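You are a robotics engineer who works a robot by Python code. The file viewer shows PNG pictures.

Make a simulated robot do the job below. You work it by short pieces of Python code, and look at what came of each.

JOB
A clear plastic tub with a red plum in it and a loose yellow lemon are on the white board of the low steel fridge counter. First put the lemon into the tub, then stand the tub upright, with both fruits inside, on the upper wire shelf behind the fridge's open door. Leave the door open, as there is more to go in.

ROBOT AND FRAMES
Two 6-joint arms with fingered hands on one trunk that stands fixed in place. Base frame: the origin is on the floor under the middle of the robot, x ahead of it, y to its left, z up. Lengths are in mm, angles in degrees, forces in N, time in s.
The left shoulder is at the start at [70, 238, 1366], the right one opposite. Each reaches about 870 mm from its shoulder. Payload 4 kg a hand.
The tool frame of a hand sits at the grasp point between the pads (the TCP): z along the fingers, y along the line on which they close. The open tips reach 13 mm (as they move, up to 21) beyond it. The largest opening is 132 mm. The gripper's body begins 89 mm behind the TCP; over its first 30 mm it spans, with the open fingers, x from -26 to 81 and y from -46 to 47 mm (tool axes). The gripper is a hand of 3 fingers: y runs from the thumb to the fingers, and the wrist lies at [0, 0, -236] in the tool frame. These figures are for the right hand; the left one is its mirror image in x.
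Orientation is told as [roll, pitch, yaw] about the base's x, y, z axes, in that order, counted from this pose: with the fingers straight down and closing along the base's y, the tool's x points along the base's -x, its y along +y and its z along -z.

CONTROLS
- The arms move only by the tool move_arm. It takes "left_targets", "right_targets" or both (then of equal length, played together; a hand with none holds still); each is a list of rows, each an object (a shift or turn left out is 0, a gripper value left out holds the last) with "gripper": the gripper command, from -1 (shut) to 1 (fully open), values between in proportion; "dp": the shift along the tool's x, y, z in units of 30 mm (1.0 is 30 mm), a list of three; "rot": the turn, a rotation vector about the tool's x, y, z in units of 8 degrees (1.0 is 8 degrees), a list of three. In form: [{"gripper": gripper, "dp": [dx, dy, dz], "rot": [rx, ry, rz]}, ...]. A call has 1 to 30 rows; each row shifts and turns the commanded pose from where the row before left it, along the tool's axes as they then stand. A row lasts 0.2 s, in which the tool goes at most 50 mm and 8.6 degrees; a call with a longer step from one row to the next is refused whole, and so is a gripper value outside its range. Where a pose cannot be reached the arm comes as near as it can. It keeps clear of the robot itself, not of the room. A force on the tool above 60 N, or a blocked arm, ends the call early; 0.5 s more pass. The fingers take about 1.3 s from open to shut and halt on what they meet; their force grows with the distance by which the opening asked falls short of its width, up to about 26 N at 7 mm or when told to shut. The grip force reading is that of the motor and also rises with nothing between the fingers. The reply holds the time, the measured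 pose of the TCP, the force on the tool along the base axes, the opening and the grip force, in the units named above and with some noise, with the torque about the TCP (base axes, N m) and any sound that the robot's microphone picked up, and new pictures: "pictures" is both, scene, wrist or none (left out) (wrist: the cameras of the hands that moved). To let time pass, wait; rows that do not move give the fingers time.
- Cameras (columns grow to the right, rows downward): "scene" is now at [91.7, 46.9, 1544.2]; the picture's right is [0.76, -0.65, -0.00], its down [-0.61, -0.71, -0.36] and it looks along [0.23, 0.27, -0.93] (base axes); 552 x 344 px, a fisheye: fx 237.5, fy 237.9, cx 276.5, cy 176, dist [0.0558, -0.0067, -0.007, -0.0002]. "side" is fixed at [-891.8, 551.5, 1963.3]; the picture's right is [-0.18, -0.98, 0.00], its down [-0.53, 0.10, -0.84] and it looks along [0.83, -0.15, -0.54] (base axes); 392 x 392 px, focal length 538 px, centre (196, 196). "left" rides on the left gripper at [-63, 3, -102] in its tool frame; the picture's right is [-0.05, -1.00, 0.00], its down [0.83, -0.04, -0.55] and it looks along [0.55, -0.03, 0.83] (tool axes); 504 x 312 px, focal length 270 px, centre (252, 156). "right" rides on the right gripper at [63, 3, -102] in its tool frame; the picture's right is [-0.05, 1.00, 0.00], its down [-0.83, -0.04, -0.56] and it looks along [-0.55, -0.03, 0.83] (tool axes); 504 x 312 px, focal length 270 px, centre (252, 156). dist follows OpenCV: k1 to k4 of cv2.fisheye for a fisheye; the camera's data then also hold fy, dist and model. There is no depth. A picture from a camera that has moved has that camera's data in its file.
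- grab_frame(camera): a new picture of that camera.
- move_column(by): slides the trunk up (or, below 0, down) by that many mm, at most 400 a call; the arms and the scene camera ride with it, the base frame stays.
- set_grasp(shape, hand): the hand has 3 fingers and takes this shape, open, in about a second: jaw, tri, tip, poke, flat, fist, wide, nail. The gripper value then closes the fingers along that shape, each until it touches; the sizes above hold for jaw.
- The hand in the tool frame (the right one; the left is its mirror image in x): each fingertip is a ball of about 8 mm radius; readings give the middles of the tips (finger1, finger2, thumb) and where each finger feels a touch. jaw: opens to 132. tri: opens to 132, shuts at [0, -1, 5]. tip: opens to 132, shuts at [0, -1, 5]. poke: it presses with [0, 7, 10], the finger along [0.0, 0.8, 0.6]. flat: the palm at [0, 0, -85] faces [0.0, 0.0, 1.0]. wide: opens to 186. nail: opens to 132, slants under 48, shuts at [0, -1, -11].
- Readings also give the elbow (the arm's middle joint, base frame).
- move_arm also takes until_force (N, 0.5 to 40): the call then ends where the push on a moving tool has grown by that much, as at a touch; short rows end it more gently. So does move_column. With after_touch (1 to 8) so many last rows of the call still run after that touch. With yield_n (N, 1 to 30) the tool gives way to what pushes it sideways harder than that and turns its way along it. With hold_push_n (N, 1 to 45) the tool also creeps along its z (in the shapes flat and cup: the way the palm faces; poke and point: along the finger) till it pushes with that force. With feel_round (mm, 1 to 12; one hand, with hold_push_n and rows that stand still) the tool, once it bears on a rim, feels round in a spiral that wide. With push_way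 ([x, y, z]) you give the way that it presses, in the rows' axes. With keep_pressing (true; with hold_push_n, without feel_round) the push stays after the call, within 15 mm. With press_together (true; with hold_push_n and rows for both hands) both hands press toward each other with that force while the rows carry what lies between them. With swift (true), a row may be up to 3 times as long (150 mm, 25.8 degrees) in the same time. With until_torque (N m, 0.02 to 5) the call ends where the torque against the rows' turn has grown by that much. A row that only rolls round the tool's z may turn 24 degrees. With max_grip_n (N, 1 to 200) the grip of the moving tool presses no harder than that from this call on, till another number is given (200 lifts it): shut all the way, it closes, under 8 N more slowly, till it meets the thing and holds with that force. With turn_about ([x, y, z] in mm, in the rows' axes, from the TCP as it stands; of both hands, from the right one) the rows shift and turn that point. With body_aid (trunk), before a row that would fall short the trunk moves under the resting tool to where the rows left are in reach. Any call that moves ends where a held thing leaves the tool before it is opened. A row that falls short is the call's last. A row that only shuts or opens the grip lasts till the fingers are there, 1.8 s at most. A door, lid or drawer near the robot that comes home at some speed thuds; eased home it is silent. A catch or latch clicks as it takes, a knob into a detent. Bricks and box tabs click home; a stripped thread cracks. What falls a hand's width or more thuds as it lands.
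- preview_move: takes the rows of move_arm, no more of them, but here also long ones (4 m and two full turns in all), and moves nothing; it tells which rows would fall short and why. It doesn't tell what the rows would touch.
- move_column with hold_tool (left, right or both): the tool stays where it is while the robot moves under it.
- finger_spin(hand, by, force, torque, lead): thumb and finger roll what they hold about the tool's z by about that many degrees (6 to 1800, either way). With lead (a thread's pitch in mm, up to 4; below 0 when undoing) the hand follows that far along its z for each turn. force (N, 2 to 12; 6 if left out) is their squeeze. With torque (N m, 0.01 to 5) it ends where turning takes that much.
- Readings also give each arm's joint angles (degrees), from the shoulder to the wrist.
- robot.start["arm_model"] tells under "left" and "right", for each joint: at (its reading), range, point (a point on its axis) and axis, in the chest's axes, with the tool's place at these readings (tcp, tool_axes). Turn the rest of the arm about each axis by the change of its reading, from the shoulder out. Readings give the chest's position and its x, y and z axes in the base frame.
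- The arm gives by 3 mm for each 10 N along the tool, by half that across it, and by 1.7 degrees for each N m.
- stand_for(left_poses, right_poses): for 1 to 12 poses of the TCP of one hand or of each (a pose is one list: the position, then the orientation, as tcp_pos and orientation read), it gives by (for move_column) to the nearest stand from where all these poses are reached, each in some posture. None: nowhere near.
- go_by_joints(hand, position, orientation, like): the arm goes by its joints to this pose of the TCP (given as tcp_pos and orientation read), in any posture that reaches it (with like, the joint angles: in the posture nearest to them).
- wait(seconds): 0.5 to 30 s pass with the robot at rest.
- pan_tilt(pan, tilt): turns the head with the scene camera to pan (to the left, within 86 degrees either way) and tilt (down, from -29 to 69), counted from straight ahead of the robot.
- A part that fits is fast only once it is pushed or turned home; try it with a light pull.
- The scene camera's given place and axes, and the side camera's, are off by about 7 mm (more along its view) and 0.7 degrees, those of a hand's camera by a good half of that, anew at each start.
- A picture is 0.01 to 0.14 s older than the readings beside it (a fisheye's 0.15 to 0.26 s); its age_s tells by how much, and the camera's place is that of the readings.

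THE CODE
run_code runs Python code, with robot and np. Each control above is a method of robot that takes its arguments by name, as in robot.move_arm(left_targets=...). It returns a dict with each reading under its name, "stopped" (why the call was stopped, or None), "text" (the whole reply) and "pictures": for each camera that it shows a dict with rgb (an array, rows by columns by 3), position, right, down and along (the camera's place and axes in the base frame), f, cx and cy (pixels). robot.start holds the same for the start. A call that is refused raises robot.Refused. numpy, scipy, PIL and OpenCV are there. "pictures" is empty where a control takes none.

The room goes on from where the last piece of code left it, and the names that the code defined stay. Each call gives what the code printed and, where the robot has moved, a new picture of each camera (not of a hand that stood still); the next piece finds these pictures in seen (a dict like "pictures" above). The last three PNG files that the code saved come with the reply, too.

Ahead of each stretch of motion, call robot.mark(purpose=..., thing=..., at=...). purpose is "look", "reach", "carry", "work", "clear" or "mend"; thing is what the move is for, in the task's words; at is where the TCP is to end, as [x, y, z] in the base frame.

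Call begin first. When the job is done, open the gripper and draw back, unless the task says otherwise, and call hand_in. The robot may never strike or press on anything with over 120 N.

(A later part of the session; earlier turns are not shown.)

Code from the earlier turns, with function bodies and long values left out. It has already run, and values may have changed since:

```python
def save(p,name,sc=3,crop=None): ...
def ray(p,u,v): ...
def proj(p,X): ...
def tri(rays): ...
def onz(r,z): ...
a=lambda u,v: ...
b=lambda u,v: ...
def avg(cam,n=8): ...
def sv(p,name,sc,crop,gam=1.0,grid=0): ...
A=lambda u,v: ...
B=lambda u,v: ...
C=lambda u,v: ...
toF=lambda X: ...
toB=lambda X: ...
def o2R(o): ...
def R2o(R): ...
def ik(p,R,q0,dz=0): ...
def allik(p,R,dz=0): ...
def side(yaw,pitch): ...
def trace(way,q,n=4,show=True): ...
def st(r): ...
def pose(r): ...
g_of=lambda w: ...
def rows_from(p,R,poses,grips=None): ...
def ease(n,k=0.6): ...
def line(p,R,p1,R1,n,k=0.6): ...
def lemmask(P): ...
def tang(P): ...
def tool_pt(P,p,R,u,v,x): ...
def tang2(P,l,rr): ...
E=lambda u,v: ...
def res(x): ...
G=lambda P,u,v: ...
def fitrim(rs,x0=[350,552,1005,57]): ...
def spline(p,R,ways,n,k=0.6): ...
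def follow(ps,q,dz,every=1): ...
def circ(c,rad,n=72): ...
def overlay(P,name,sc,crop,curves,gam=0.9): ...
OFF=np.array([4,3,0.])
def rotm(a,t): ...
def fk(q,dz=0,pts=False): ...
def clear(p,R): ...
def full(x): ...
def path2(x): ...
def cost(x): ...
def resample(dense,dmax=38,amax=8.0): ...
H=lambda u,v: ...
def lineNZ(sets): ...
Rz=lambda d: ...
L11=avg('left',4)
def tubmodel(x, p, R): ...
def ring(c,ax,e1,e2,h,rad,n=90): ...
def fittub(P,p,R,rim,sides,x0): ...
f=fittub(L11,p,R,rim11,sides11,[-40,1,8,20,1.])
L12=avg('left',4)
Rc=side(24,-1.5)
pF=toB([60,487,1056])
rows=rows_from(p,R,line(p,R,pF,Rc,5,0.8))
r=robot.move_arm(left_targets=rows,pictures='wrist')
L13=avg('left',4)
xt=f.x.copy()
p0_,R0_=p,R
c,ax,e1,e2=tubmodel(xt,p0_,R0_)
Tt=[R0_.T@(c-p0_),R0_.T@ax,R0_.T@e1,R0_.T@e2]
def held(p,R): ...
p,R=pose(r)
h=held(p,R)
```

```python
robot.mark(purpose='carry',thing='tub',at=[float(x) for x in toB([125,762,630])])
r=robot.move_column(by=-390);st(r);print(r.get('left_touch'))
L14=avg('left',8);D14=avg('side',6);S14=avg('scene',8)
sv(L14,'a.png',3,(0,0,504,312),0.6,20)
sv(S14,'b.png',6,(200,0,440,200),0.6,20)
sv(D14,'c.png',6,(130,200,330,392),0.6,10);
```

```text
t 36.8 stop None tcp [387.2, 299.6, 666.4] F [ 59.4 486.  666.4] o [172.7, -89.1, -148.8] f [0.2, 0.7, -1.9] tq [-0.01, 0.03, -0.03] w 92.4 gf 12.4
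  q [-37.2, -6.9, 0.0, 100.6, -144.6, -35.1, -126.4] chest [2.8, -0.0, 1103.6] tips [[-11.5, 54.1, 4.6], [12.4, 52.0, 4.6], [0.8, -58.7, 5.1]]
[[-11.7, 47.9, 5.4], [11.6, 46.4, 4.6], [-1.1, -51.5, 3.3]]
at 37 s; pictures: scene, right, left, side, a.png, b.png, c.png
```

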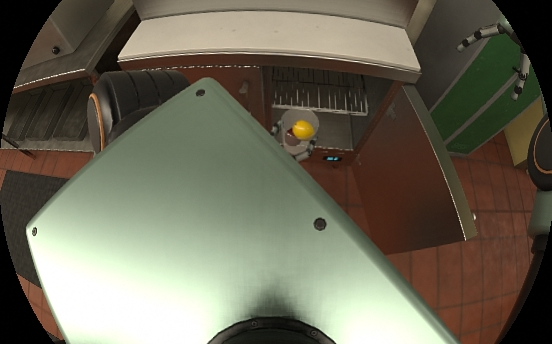

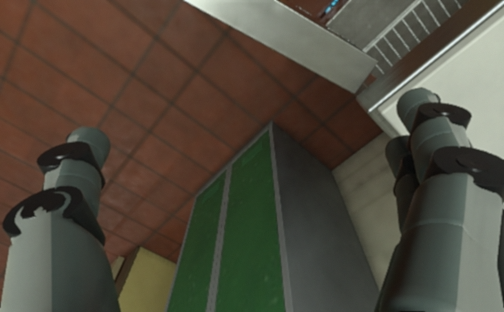

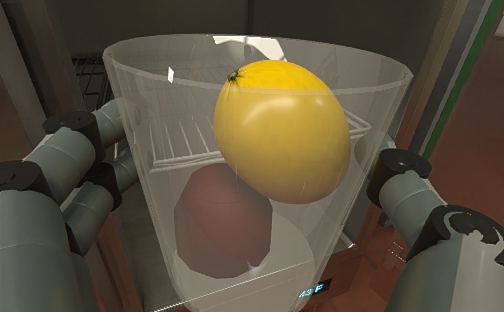

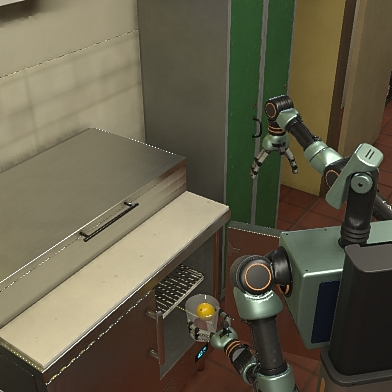

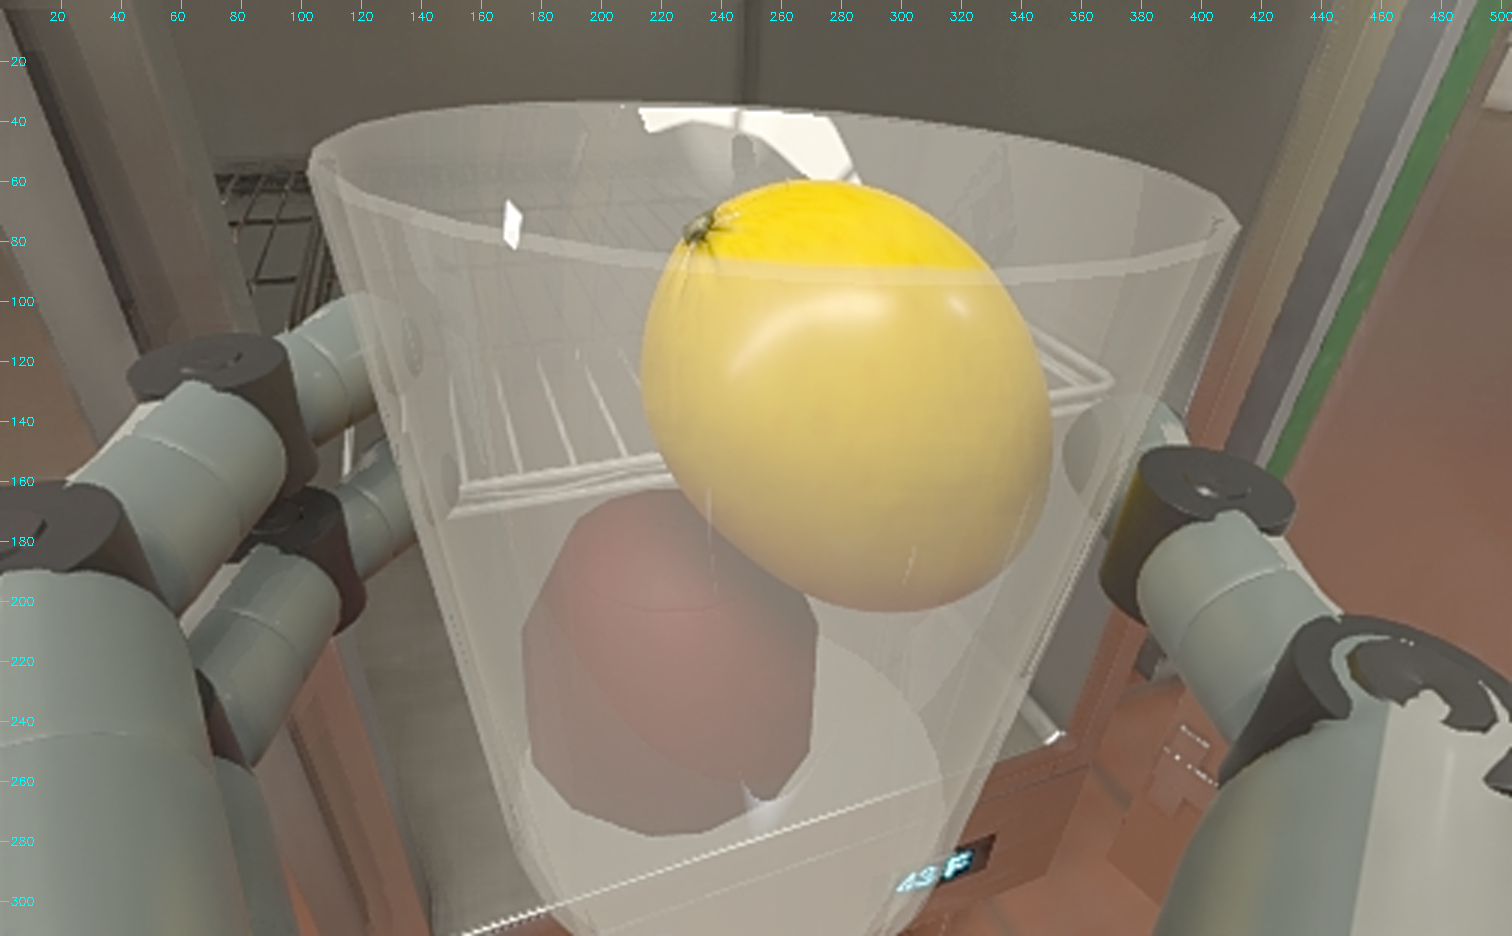

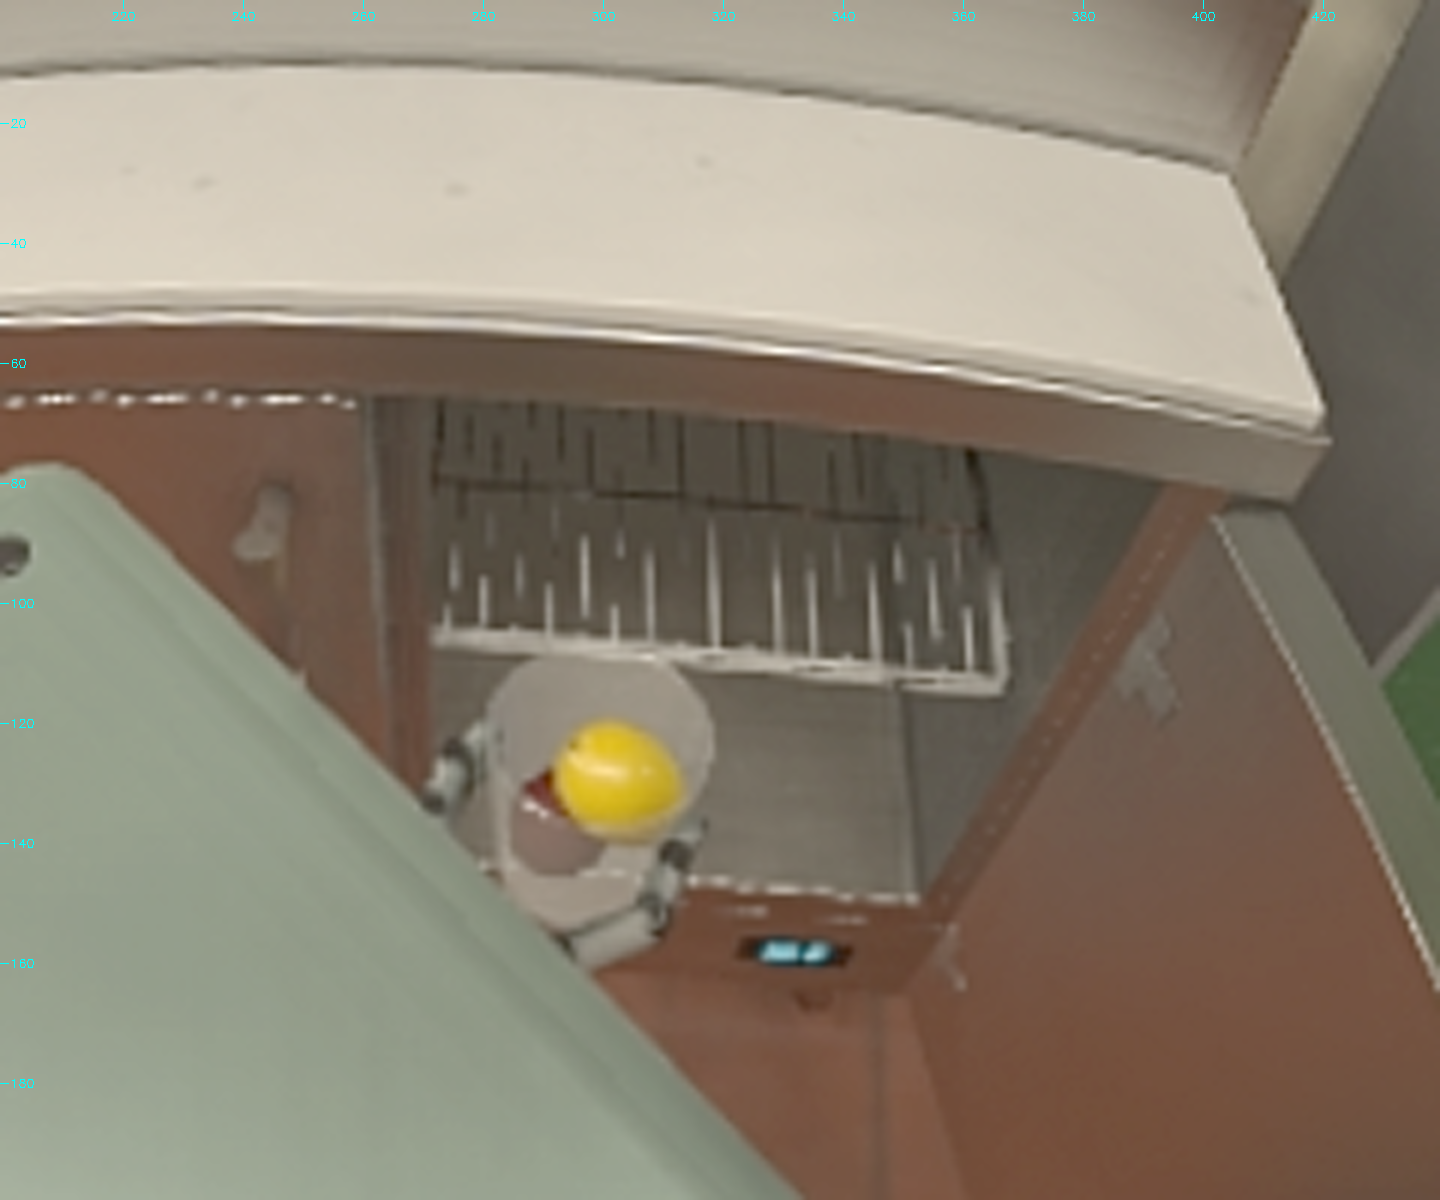

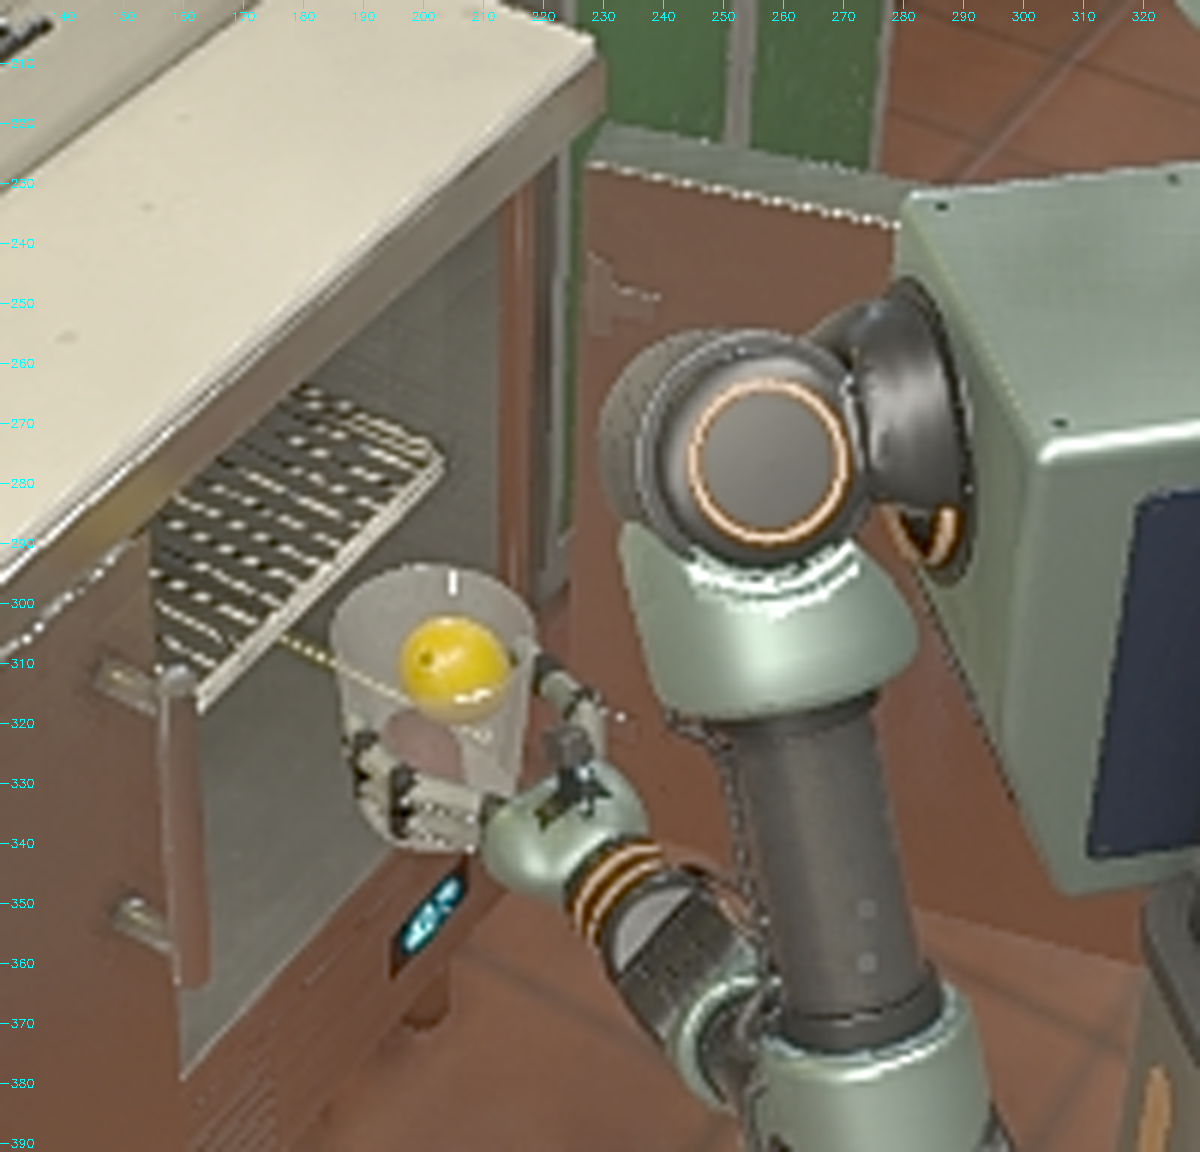

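```python
Sx=lambda u,v:ray(S14,200+(u+.5)/6-.5,(v+.5)/6-.5)
print('rail top',lineNZ([H(617,40),H(452,820),G(L14,470,492),G(L14,660,462),G(L14,1100,385)]))
print('rail w scene',lineNZ([Sx(440,632),Sx(990,679),G(L14,470,492),G(L14,660,462),G(L14,1100,385)]))
for nm,rs in {'corner':[H(628,14),G(L14,1112,380)],'corner3':[H(628,14),G(L14,1112,380),Sx(1003,682)]}.items():
    X,e=tri(rs);print(nm,toF(X),e)
for z in (548,553):
    print(z,[toF(onz(G(L14,*q),z))[:2] for q in [(465,483),(521,472),(574,463),(626,453),(452,380),(498,378),(541,368),(587,362)]])
p,R=pose(r);h=held(p,R);print('axis',toF(h[1])*100,'bottom',toF(h[0]-h[1]*122))
Rc2=side(24,-3)
pov=toB([128,764,660])
ps=spline(p,R,[(toB([100,620,668]),side(24,-2)),(pov,Rc2)],11,0.8)
rows=rows_from(p,R,ps)
q=follow(ps+[(toB([128,764,620]),Rc2)],r['left_joint angles'],-262,2)
print(robot.preview_move(left_targets=rows_from(p,R,ps+[(toB([128,764,620]),Rc2)]))['text'])
```

```text
rail top (array([689.3, 533.8]), array([-2.8,  2.7,  1.6,  1.5, -2.9]))
rail w scene (array([676.3, 542.3]), array([ 1.1, -1.2,  1.5,  1.4, -2.8]))
corner [341.6 683.7 543.4] [1.8, 1.8]
corner3 [345.  683.9 539.9] [3.6, 2.5, 4.6]
548 [array([ 15.4, 671.6]), array([ 36.7, 673.4]), array([ 57.7, 674.1]), array([ 79.5, 675.7]), array([ 16.4, 762.6]), array([ 37. , 759.1]), array([ 58. , 764.8]), array([ 80.8, 765.7])]
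553 [array([ 15.5, 663.8]), array([ 36.2, 665.5]), array([ 56.6, 666.2]), array([ 77.8, 667.8]), array([ 16.4, 752.2]), array([ 36.5, 748.9]), array([ 56.9, 754.4]), array([ 79.1, 755.3])]
axis [ 2.8  3.1 99.9] bottom [ 60.  492.7 582.6]
0 [ 62.7 496.  666.7] [ -36.   -6.  100. -143.  -35. -128.] err 0.0 elbow [-210.    76.1  828. ]
2 [ 77.2 540.8 667.8] [ -29.   -2.   97. -134.  -33. -133.] err 0.0 elbow [-204.2  115.3  809.7]
4 [ 96.3 605.7 668.2] [ -20.    4.   90. -126.  -32. -137.] err 0.0 elbow [-189.3  173.7  792.2]
6 [112.3 675.6 665.8] [  -9.    8.   80. -123.  -31. -135.] err 0.0 elbow [-166.1  235.6  785.7]
8 [122.9 734.  662.1] [   1.   11.   67. -127.  -30. -128.] err 0.0 elbow [-139.3  286.4  790.2]
10 [128. 764. 660.] [   7.   13.   59. -131.  -31. -122.] err 0.0 elbow [-121.8  313.1  796.8]
11 [128. 764. 620.] [  13.   11.   43. -144.  -39. -109.] err 0.0 elbow [-93.  330.9 804.2]
every row is in reach
left fingertips at the last pose, as now bent (base frame): [[616.0, 498.0, 634.0], [618.0, 496.0, 610.0], [662.0, 395.0, 622.0]]
at 37 s; pictures: scene, side
```

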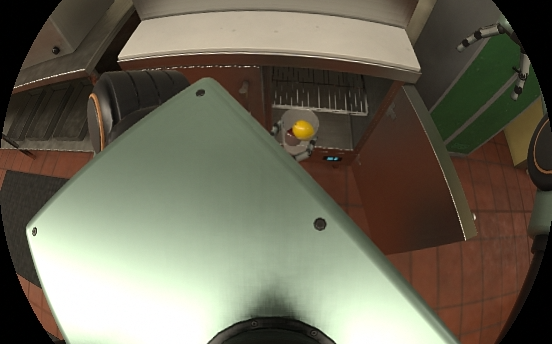

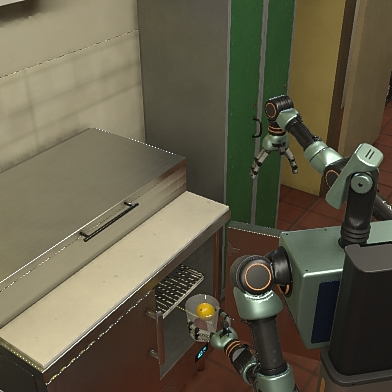

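```python
pov=toB([130,766,648])
ps=spline(p,R,[(toB([100,620,668]),side(24,-2)),(toB([121,715,661]),side(24,-2.7)),(pov,Rc2)],12,0.8)
rows=rows_from(p,R,ps)
robot.mark(purpose='carry',thing='tub',at=[float(x) for x in toB([130,766,625])])
r=robot.move_arm(left_targets=rows+[{},{}][:0],pictures='wrist');st(r);print(r.get('left_touch'))
L15=avg('left',6);D15=avg('side',6);S15=avg('scene',6)
sv(L15,'a.png',3,(0,0,504,312),0.55,20)
sv(S15,'b.png',8,(240,40,390,170),0.6,20)
sv(D15,'c.png',8,(130,220,260,350),0.6,10);
```

```text
t 40.1 stop None tcp [635.8, 447.8, 649.4] F [128.9 766.9 649.4] o [179.9, -86.9, -155.8] f [-0.1, 0.1, -3.0] tq [0.0, 0.01, 0.02] w 92.4 gf 12.3
  q [9.2, 12.4, 0.0, 54.8, -135.3, -32.6, -118.0] chest [4.4, 2.2, 1102.5] tips [[-11.5, 54.1, 4.6], [12.4, 52.0, 4.6], [0.8, -58.7, 5.1]]
[[-11.7, 48.4, 5.1], [10.8, 46.2, 4.7], [-1.1, -53.0, 2.8]]
at 40 s; pictures: scene, left, side, a.png, b.png, c.png
```

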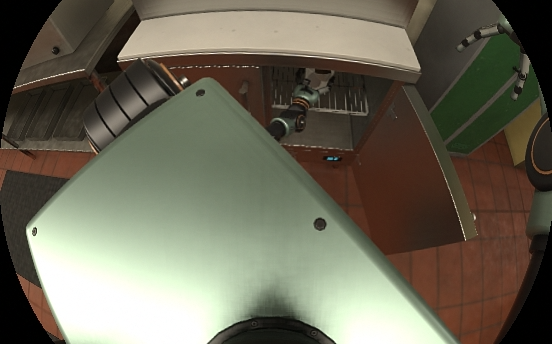

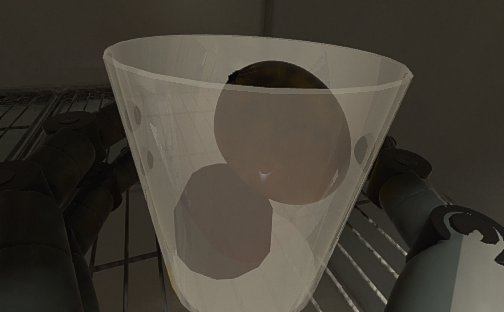

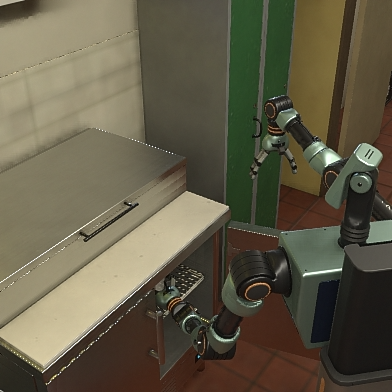

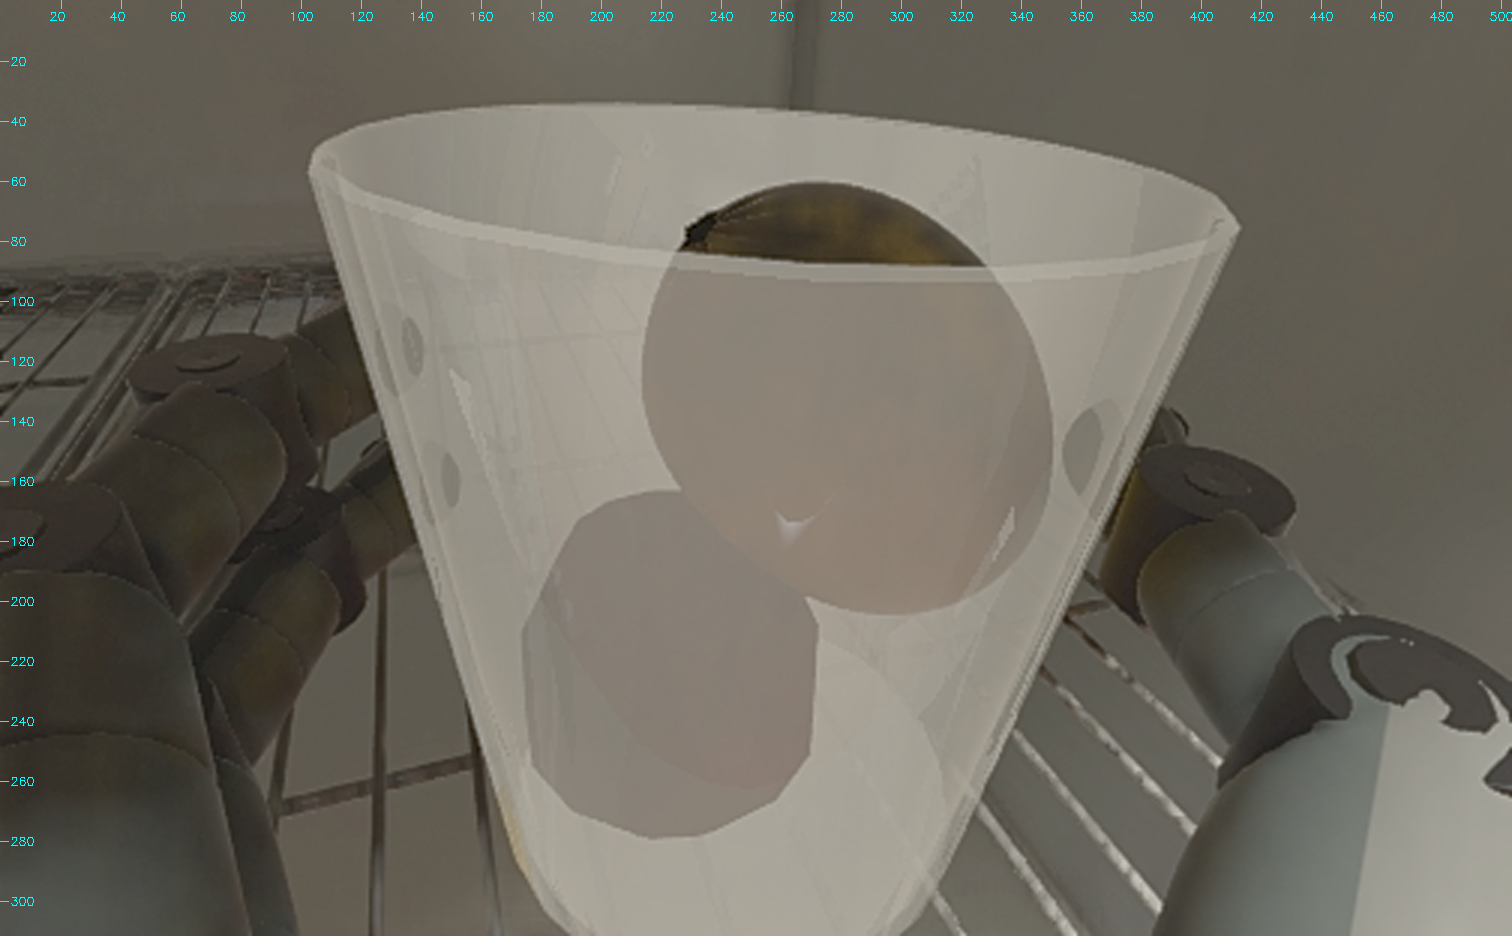

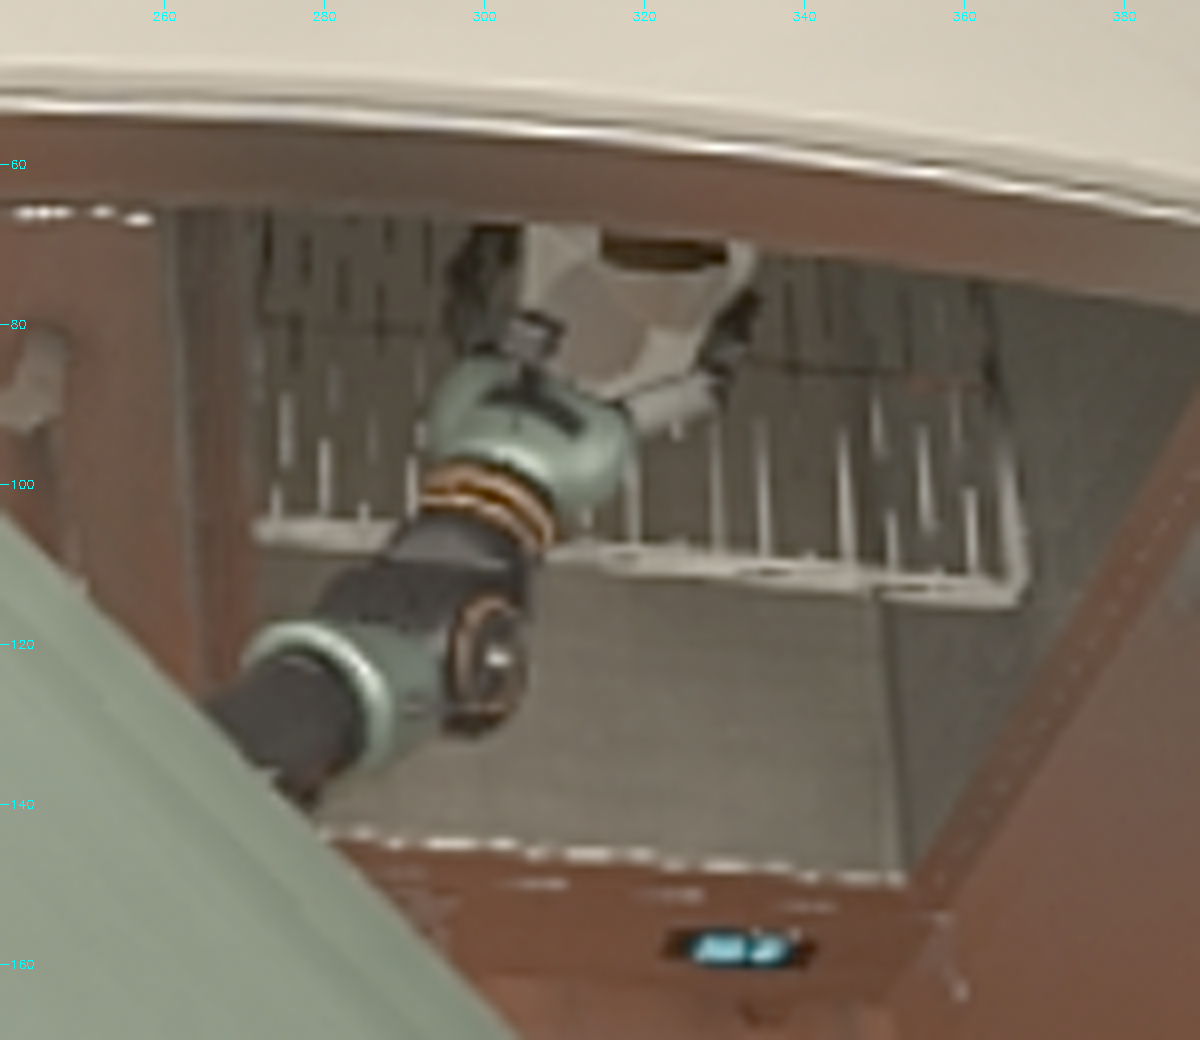

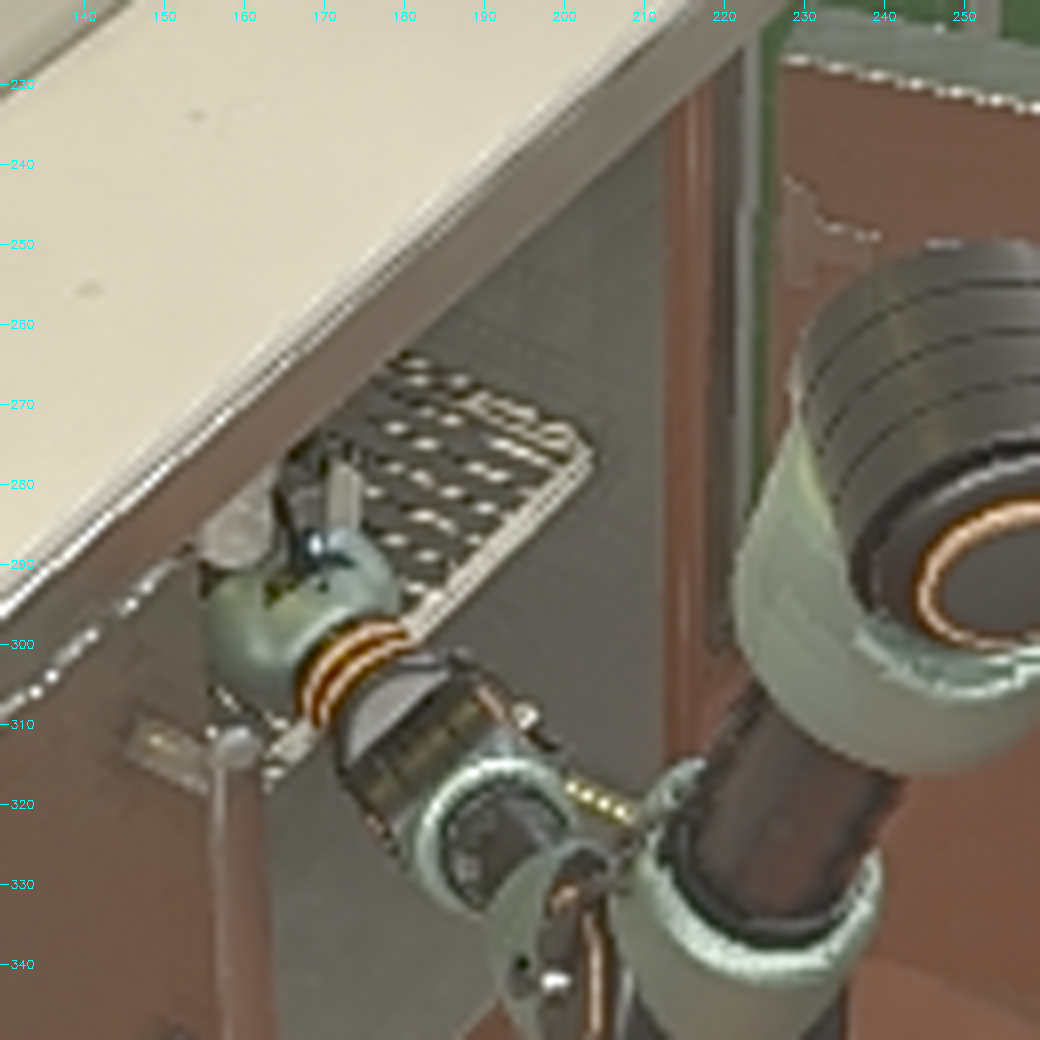

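```python
for z in (535,541,547):
    print(z,[round(float(toF(onz(G(L15,*q),z))[0]),1) for q in [(377,900),(490,900),(950,925),(1060,915),(1130,870),(1170,805),(1200,748)]])
p,R=pose(r)
steps=[6,6,4,3,3,3,3,3,3,3]
ps=[(p-[0,0,d],R) for d in np.cumsum(steps)]
r=robot.move_arm(left_targets=rows_from(p,R,ps),until_force=3.0,pictures='wrist');st(r);print(r.get('left_touch'))
L16=avg('left',6);sv(L16,'a.png',3,(0,0,504,312),0.55,20);
```

```text
535 [57.2, 79.6, 171.3, 195.7, 218.4, 241.2, 263.3]
541 [58.3, 79.9, 168.4, 191.9, 213.9, 235.9, 257.2]
547 [59.4, 80.2, 165.5, 188.1, 209.3, 230.5, 251.0]
t 42.3 stop stopped in row 8 (left hand): the force on the tool changed by as much as was asked; the commanded pose now lies on the row's line, as far along as the tool got tcp [638.1, 447.2, 625.0] F [131.  768.1 625. ] o [-178.1, -86.8, -157.7] f [-0.6, -0.5, -2.1] tq [-0.01, 0.0, -0.03] w 92.3 gf 13.1
  q [13.2, 11.5, 0.0, 44.5, -142.6, -37.4, -110.5] chest [4.4, 2.1, 1102.5] tips [[-11.5, 54.1, 4.6], [12.4, 52.0, 4.6], [0.8, -58.7, 5.1]]
[[-11.1, 48.2, 5.7], [10.8, 47.7, 4.7], [-0.6, -51.8, 2.8]]
at 42 s; pictures: scene, left, side, a.png
```

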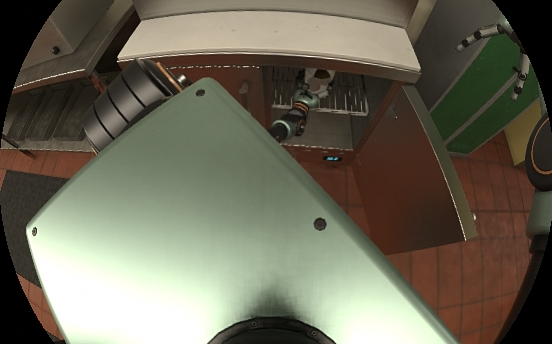

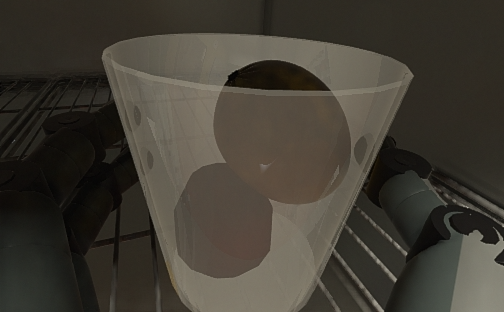

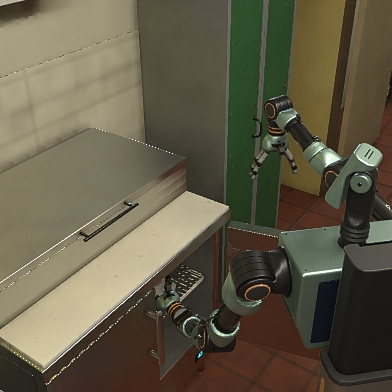

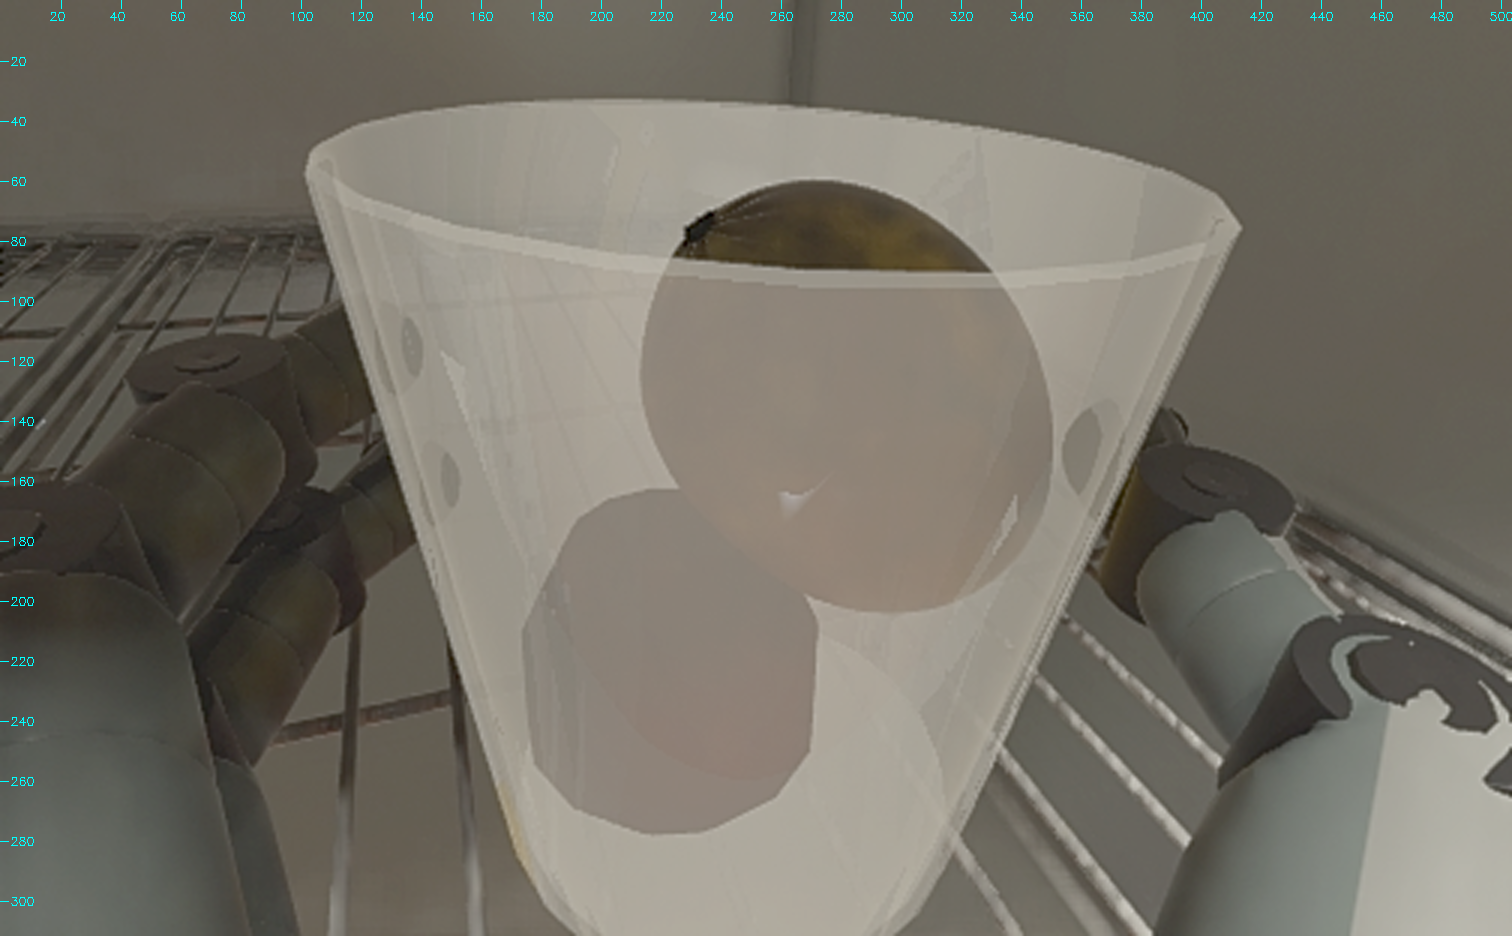

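```python
p,R=pose(r)
r=robot.move_arm(left_targets=rows_from(p,R,[(p-[0,0,2],R)])+[{},{}]);st(r)
if r['left_contact_force'][2]>-0.8:
    p,R=pose(r)
    robot.mark(purpose='clear',thing='tub',at=[float(x) for x in p])
    r=robot.move_arm(left_targets=[{'gripper':g_of(108)},{'gripper':1}],pictures='wrist');st(r);print(r.get('left_touch'))
    L17=avg('left',6);sv(L17,'a.png',3,(0,0,504,312),0.55,20)
```

```text
t 43.2 stop None tcp [637.6, 445.8, 625.7] F [131.6 766.8 625.7] o [-176.4, -86.7, -159.5] f [-1.4, 1.1, 3.0] tq [-0.1, -0.02, 0.02] w 92.3 gf 13.1
  q [13.5, 11.4, 0.0, 43.7, -143.0, -37.9, -110.0] chest [3.0, 1.1, 1104.6] tips [[-11.5, 54.1, 4.6], [12.4, 52.0, 4.6], [0.8, -58.7, 5.1]]
t 45.4 stop None tcp [637.9, 445.7, 625.8] F [131.9 766.9 625.8] o [-179.7, -86.7, -156.3] f [0.3, -0.3, 0.1] tq [-0.01, 0.0, -0.01] w 131.9 gf 0.1
  q [13.4, 11.4, 0.0, 44.1, -142.9, -37.6, -110.3] chest [3.4, 1.2, 1104.5] tips [[-11.5, 73.5, 4.9], [12.1, 73.7, 4.9], [-0.2, -75.7, 4.2]]
None
at 45 s; pictures: scene, left, side, a.png
```

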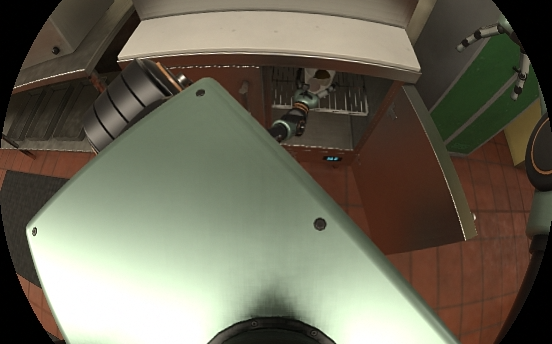

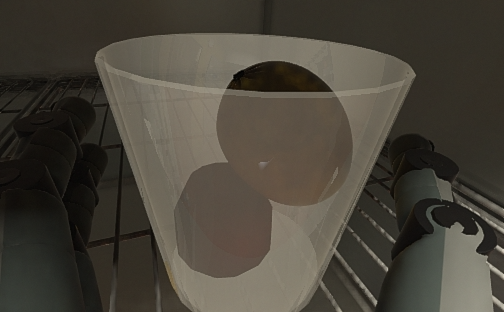

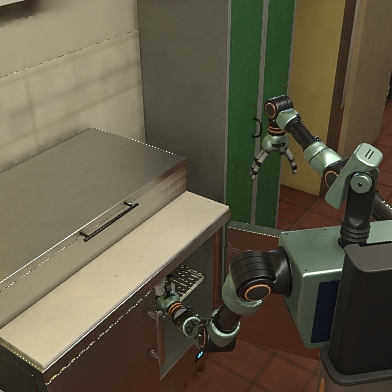

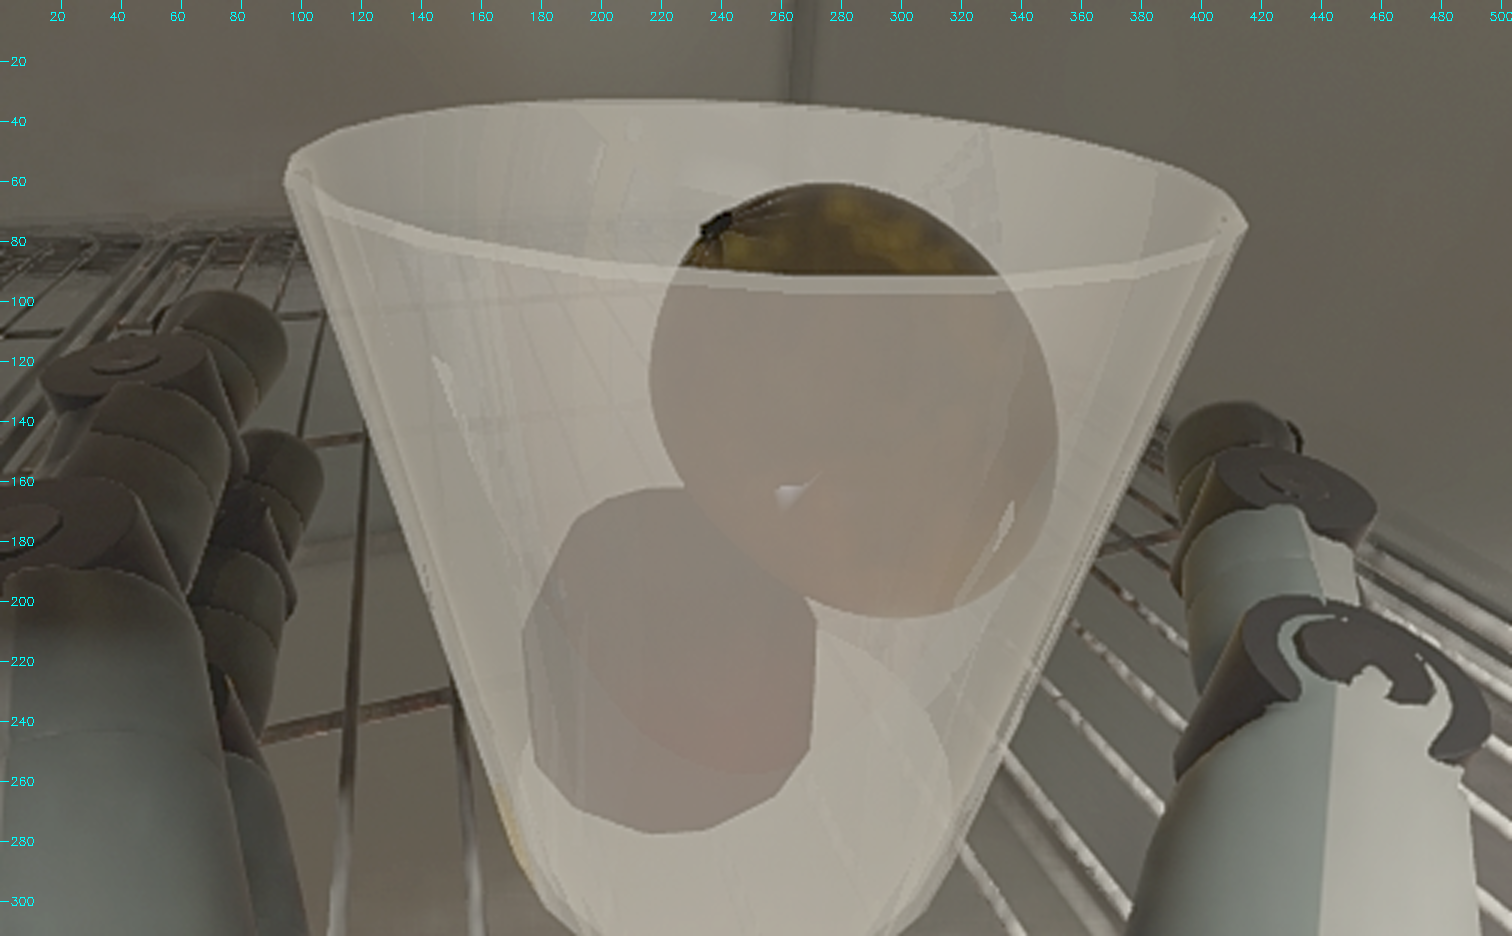

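```python
p,R=pose(r)
fw=R[:,2].copy();fw[2]=0;fw/=np.linalg.norm(fw)
pend=toB([68,505,660])
ps=spline(p,R,[(p-fw*40+[0,0,3],R),(p-fw*85+[0,0,9],R),(pend,side(24,0))],10,0.7)
rows=rows_from(p,R,ps)
pv=robot.preview_move(left_targets=rows)['text'];print(pv,[toF(x[0]) for x in ps])
robot.mark(purpose='clear',thing='tub',at=[float(x) for x in pend])
r=robot.move_arm(left_targets=rows,pictures='wrist');st(r)
L18=avg('left',8);D18=avg('side',6);S18=avg('scene',8)
cb=toB([134,774,541])
overlay(L18,'a.png',3,(0,0,504,312),[circ(cb,45.5,30),circ(cb+[0,0,122],56.5,30)],0.55)
sv(S18,'b.png',5,(220,20,500,270),0.6,20)
sv(D18,'c.png',6,(130,200,330,392),0.6,10);
```

```text
every row is in reach
left fingertips at the last pose, as now bent (base frame): [[380.0, 377.0, 670.0], [380.0, 377.0, 646.0], [440.0, 241.0, 658.0]] [array([127.2, 754.3, 626.6]), array([119.1, 733.1, 628.4]), array([108.5, 705.7, 632. ]), array([ 97.4, 673.8, 636.9]), array([ 88.1, 639. , 642. ]), array([ 81. , 603.7, 646.9]), array([ 75.8, 570.2, 651.5]), array([ 72.1, 540.9, 655.3]), array([ 69.5, 518.4, 658.3]), array([ 68., 505., 660.])]
t 48.5 stop None tcp [404.2, 307.4, 658.8] F [ 65.8 503.5 658.8] o [-116.4, -89.9, 140.4] f [-0.1, 0.1, 0.2] tq [0.04, 0.0, -0.02] w 131.9 gf 0.1
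  q [-34.1, -4.9, 0.0, 98.8, -139.7, -34.0, -129.4] chest [3.1, 1.5, 1102.6] tips [[-11.5, 73.5, 4.9], [12.1, 73.7, 4.9], [0.0, -75.9, 4.9]]
at 49 s; pictures: scene, left, side, a.png, b.png, c.png
```

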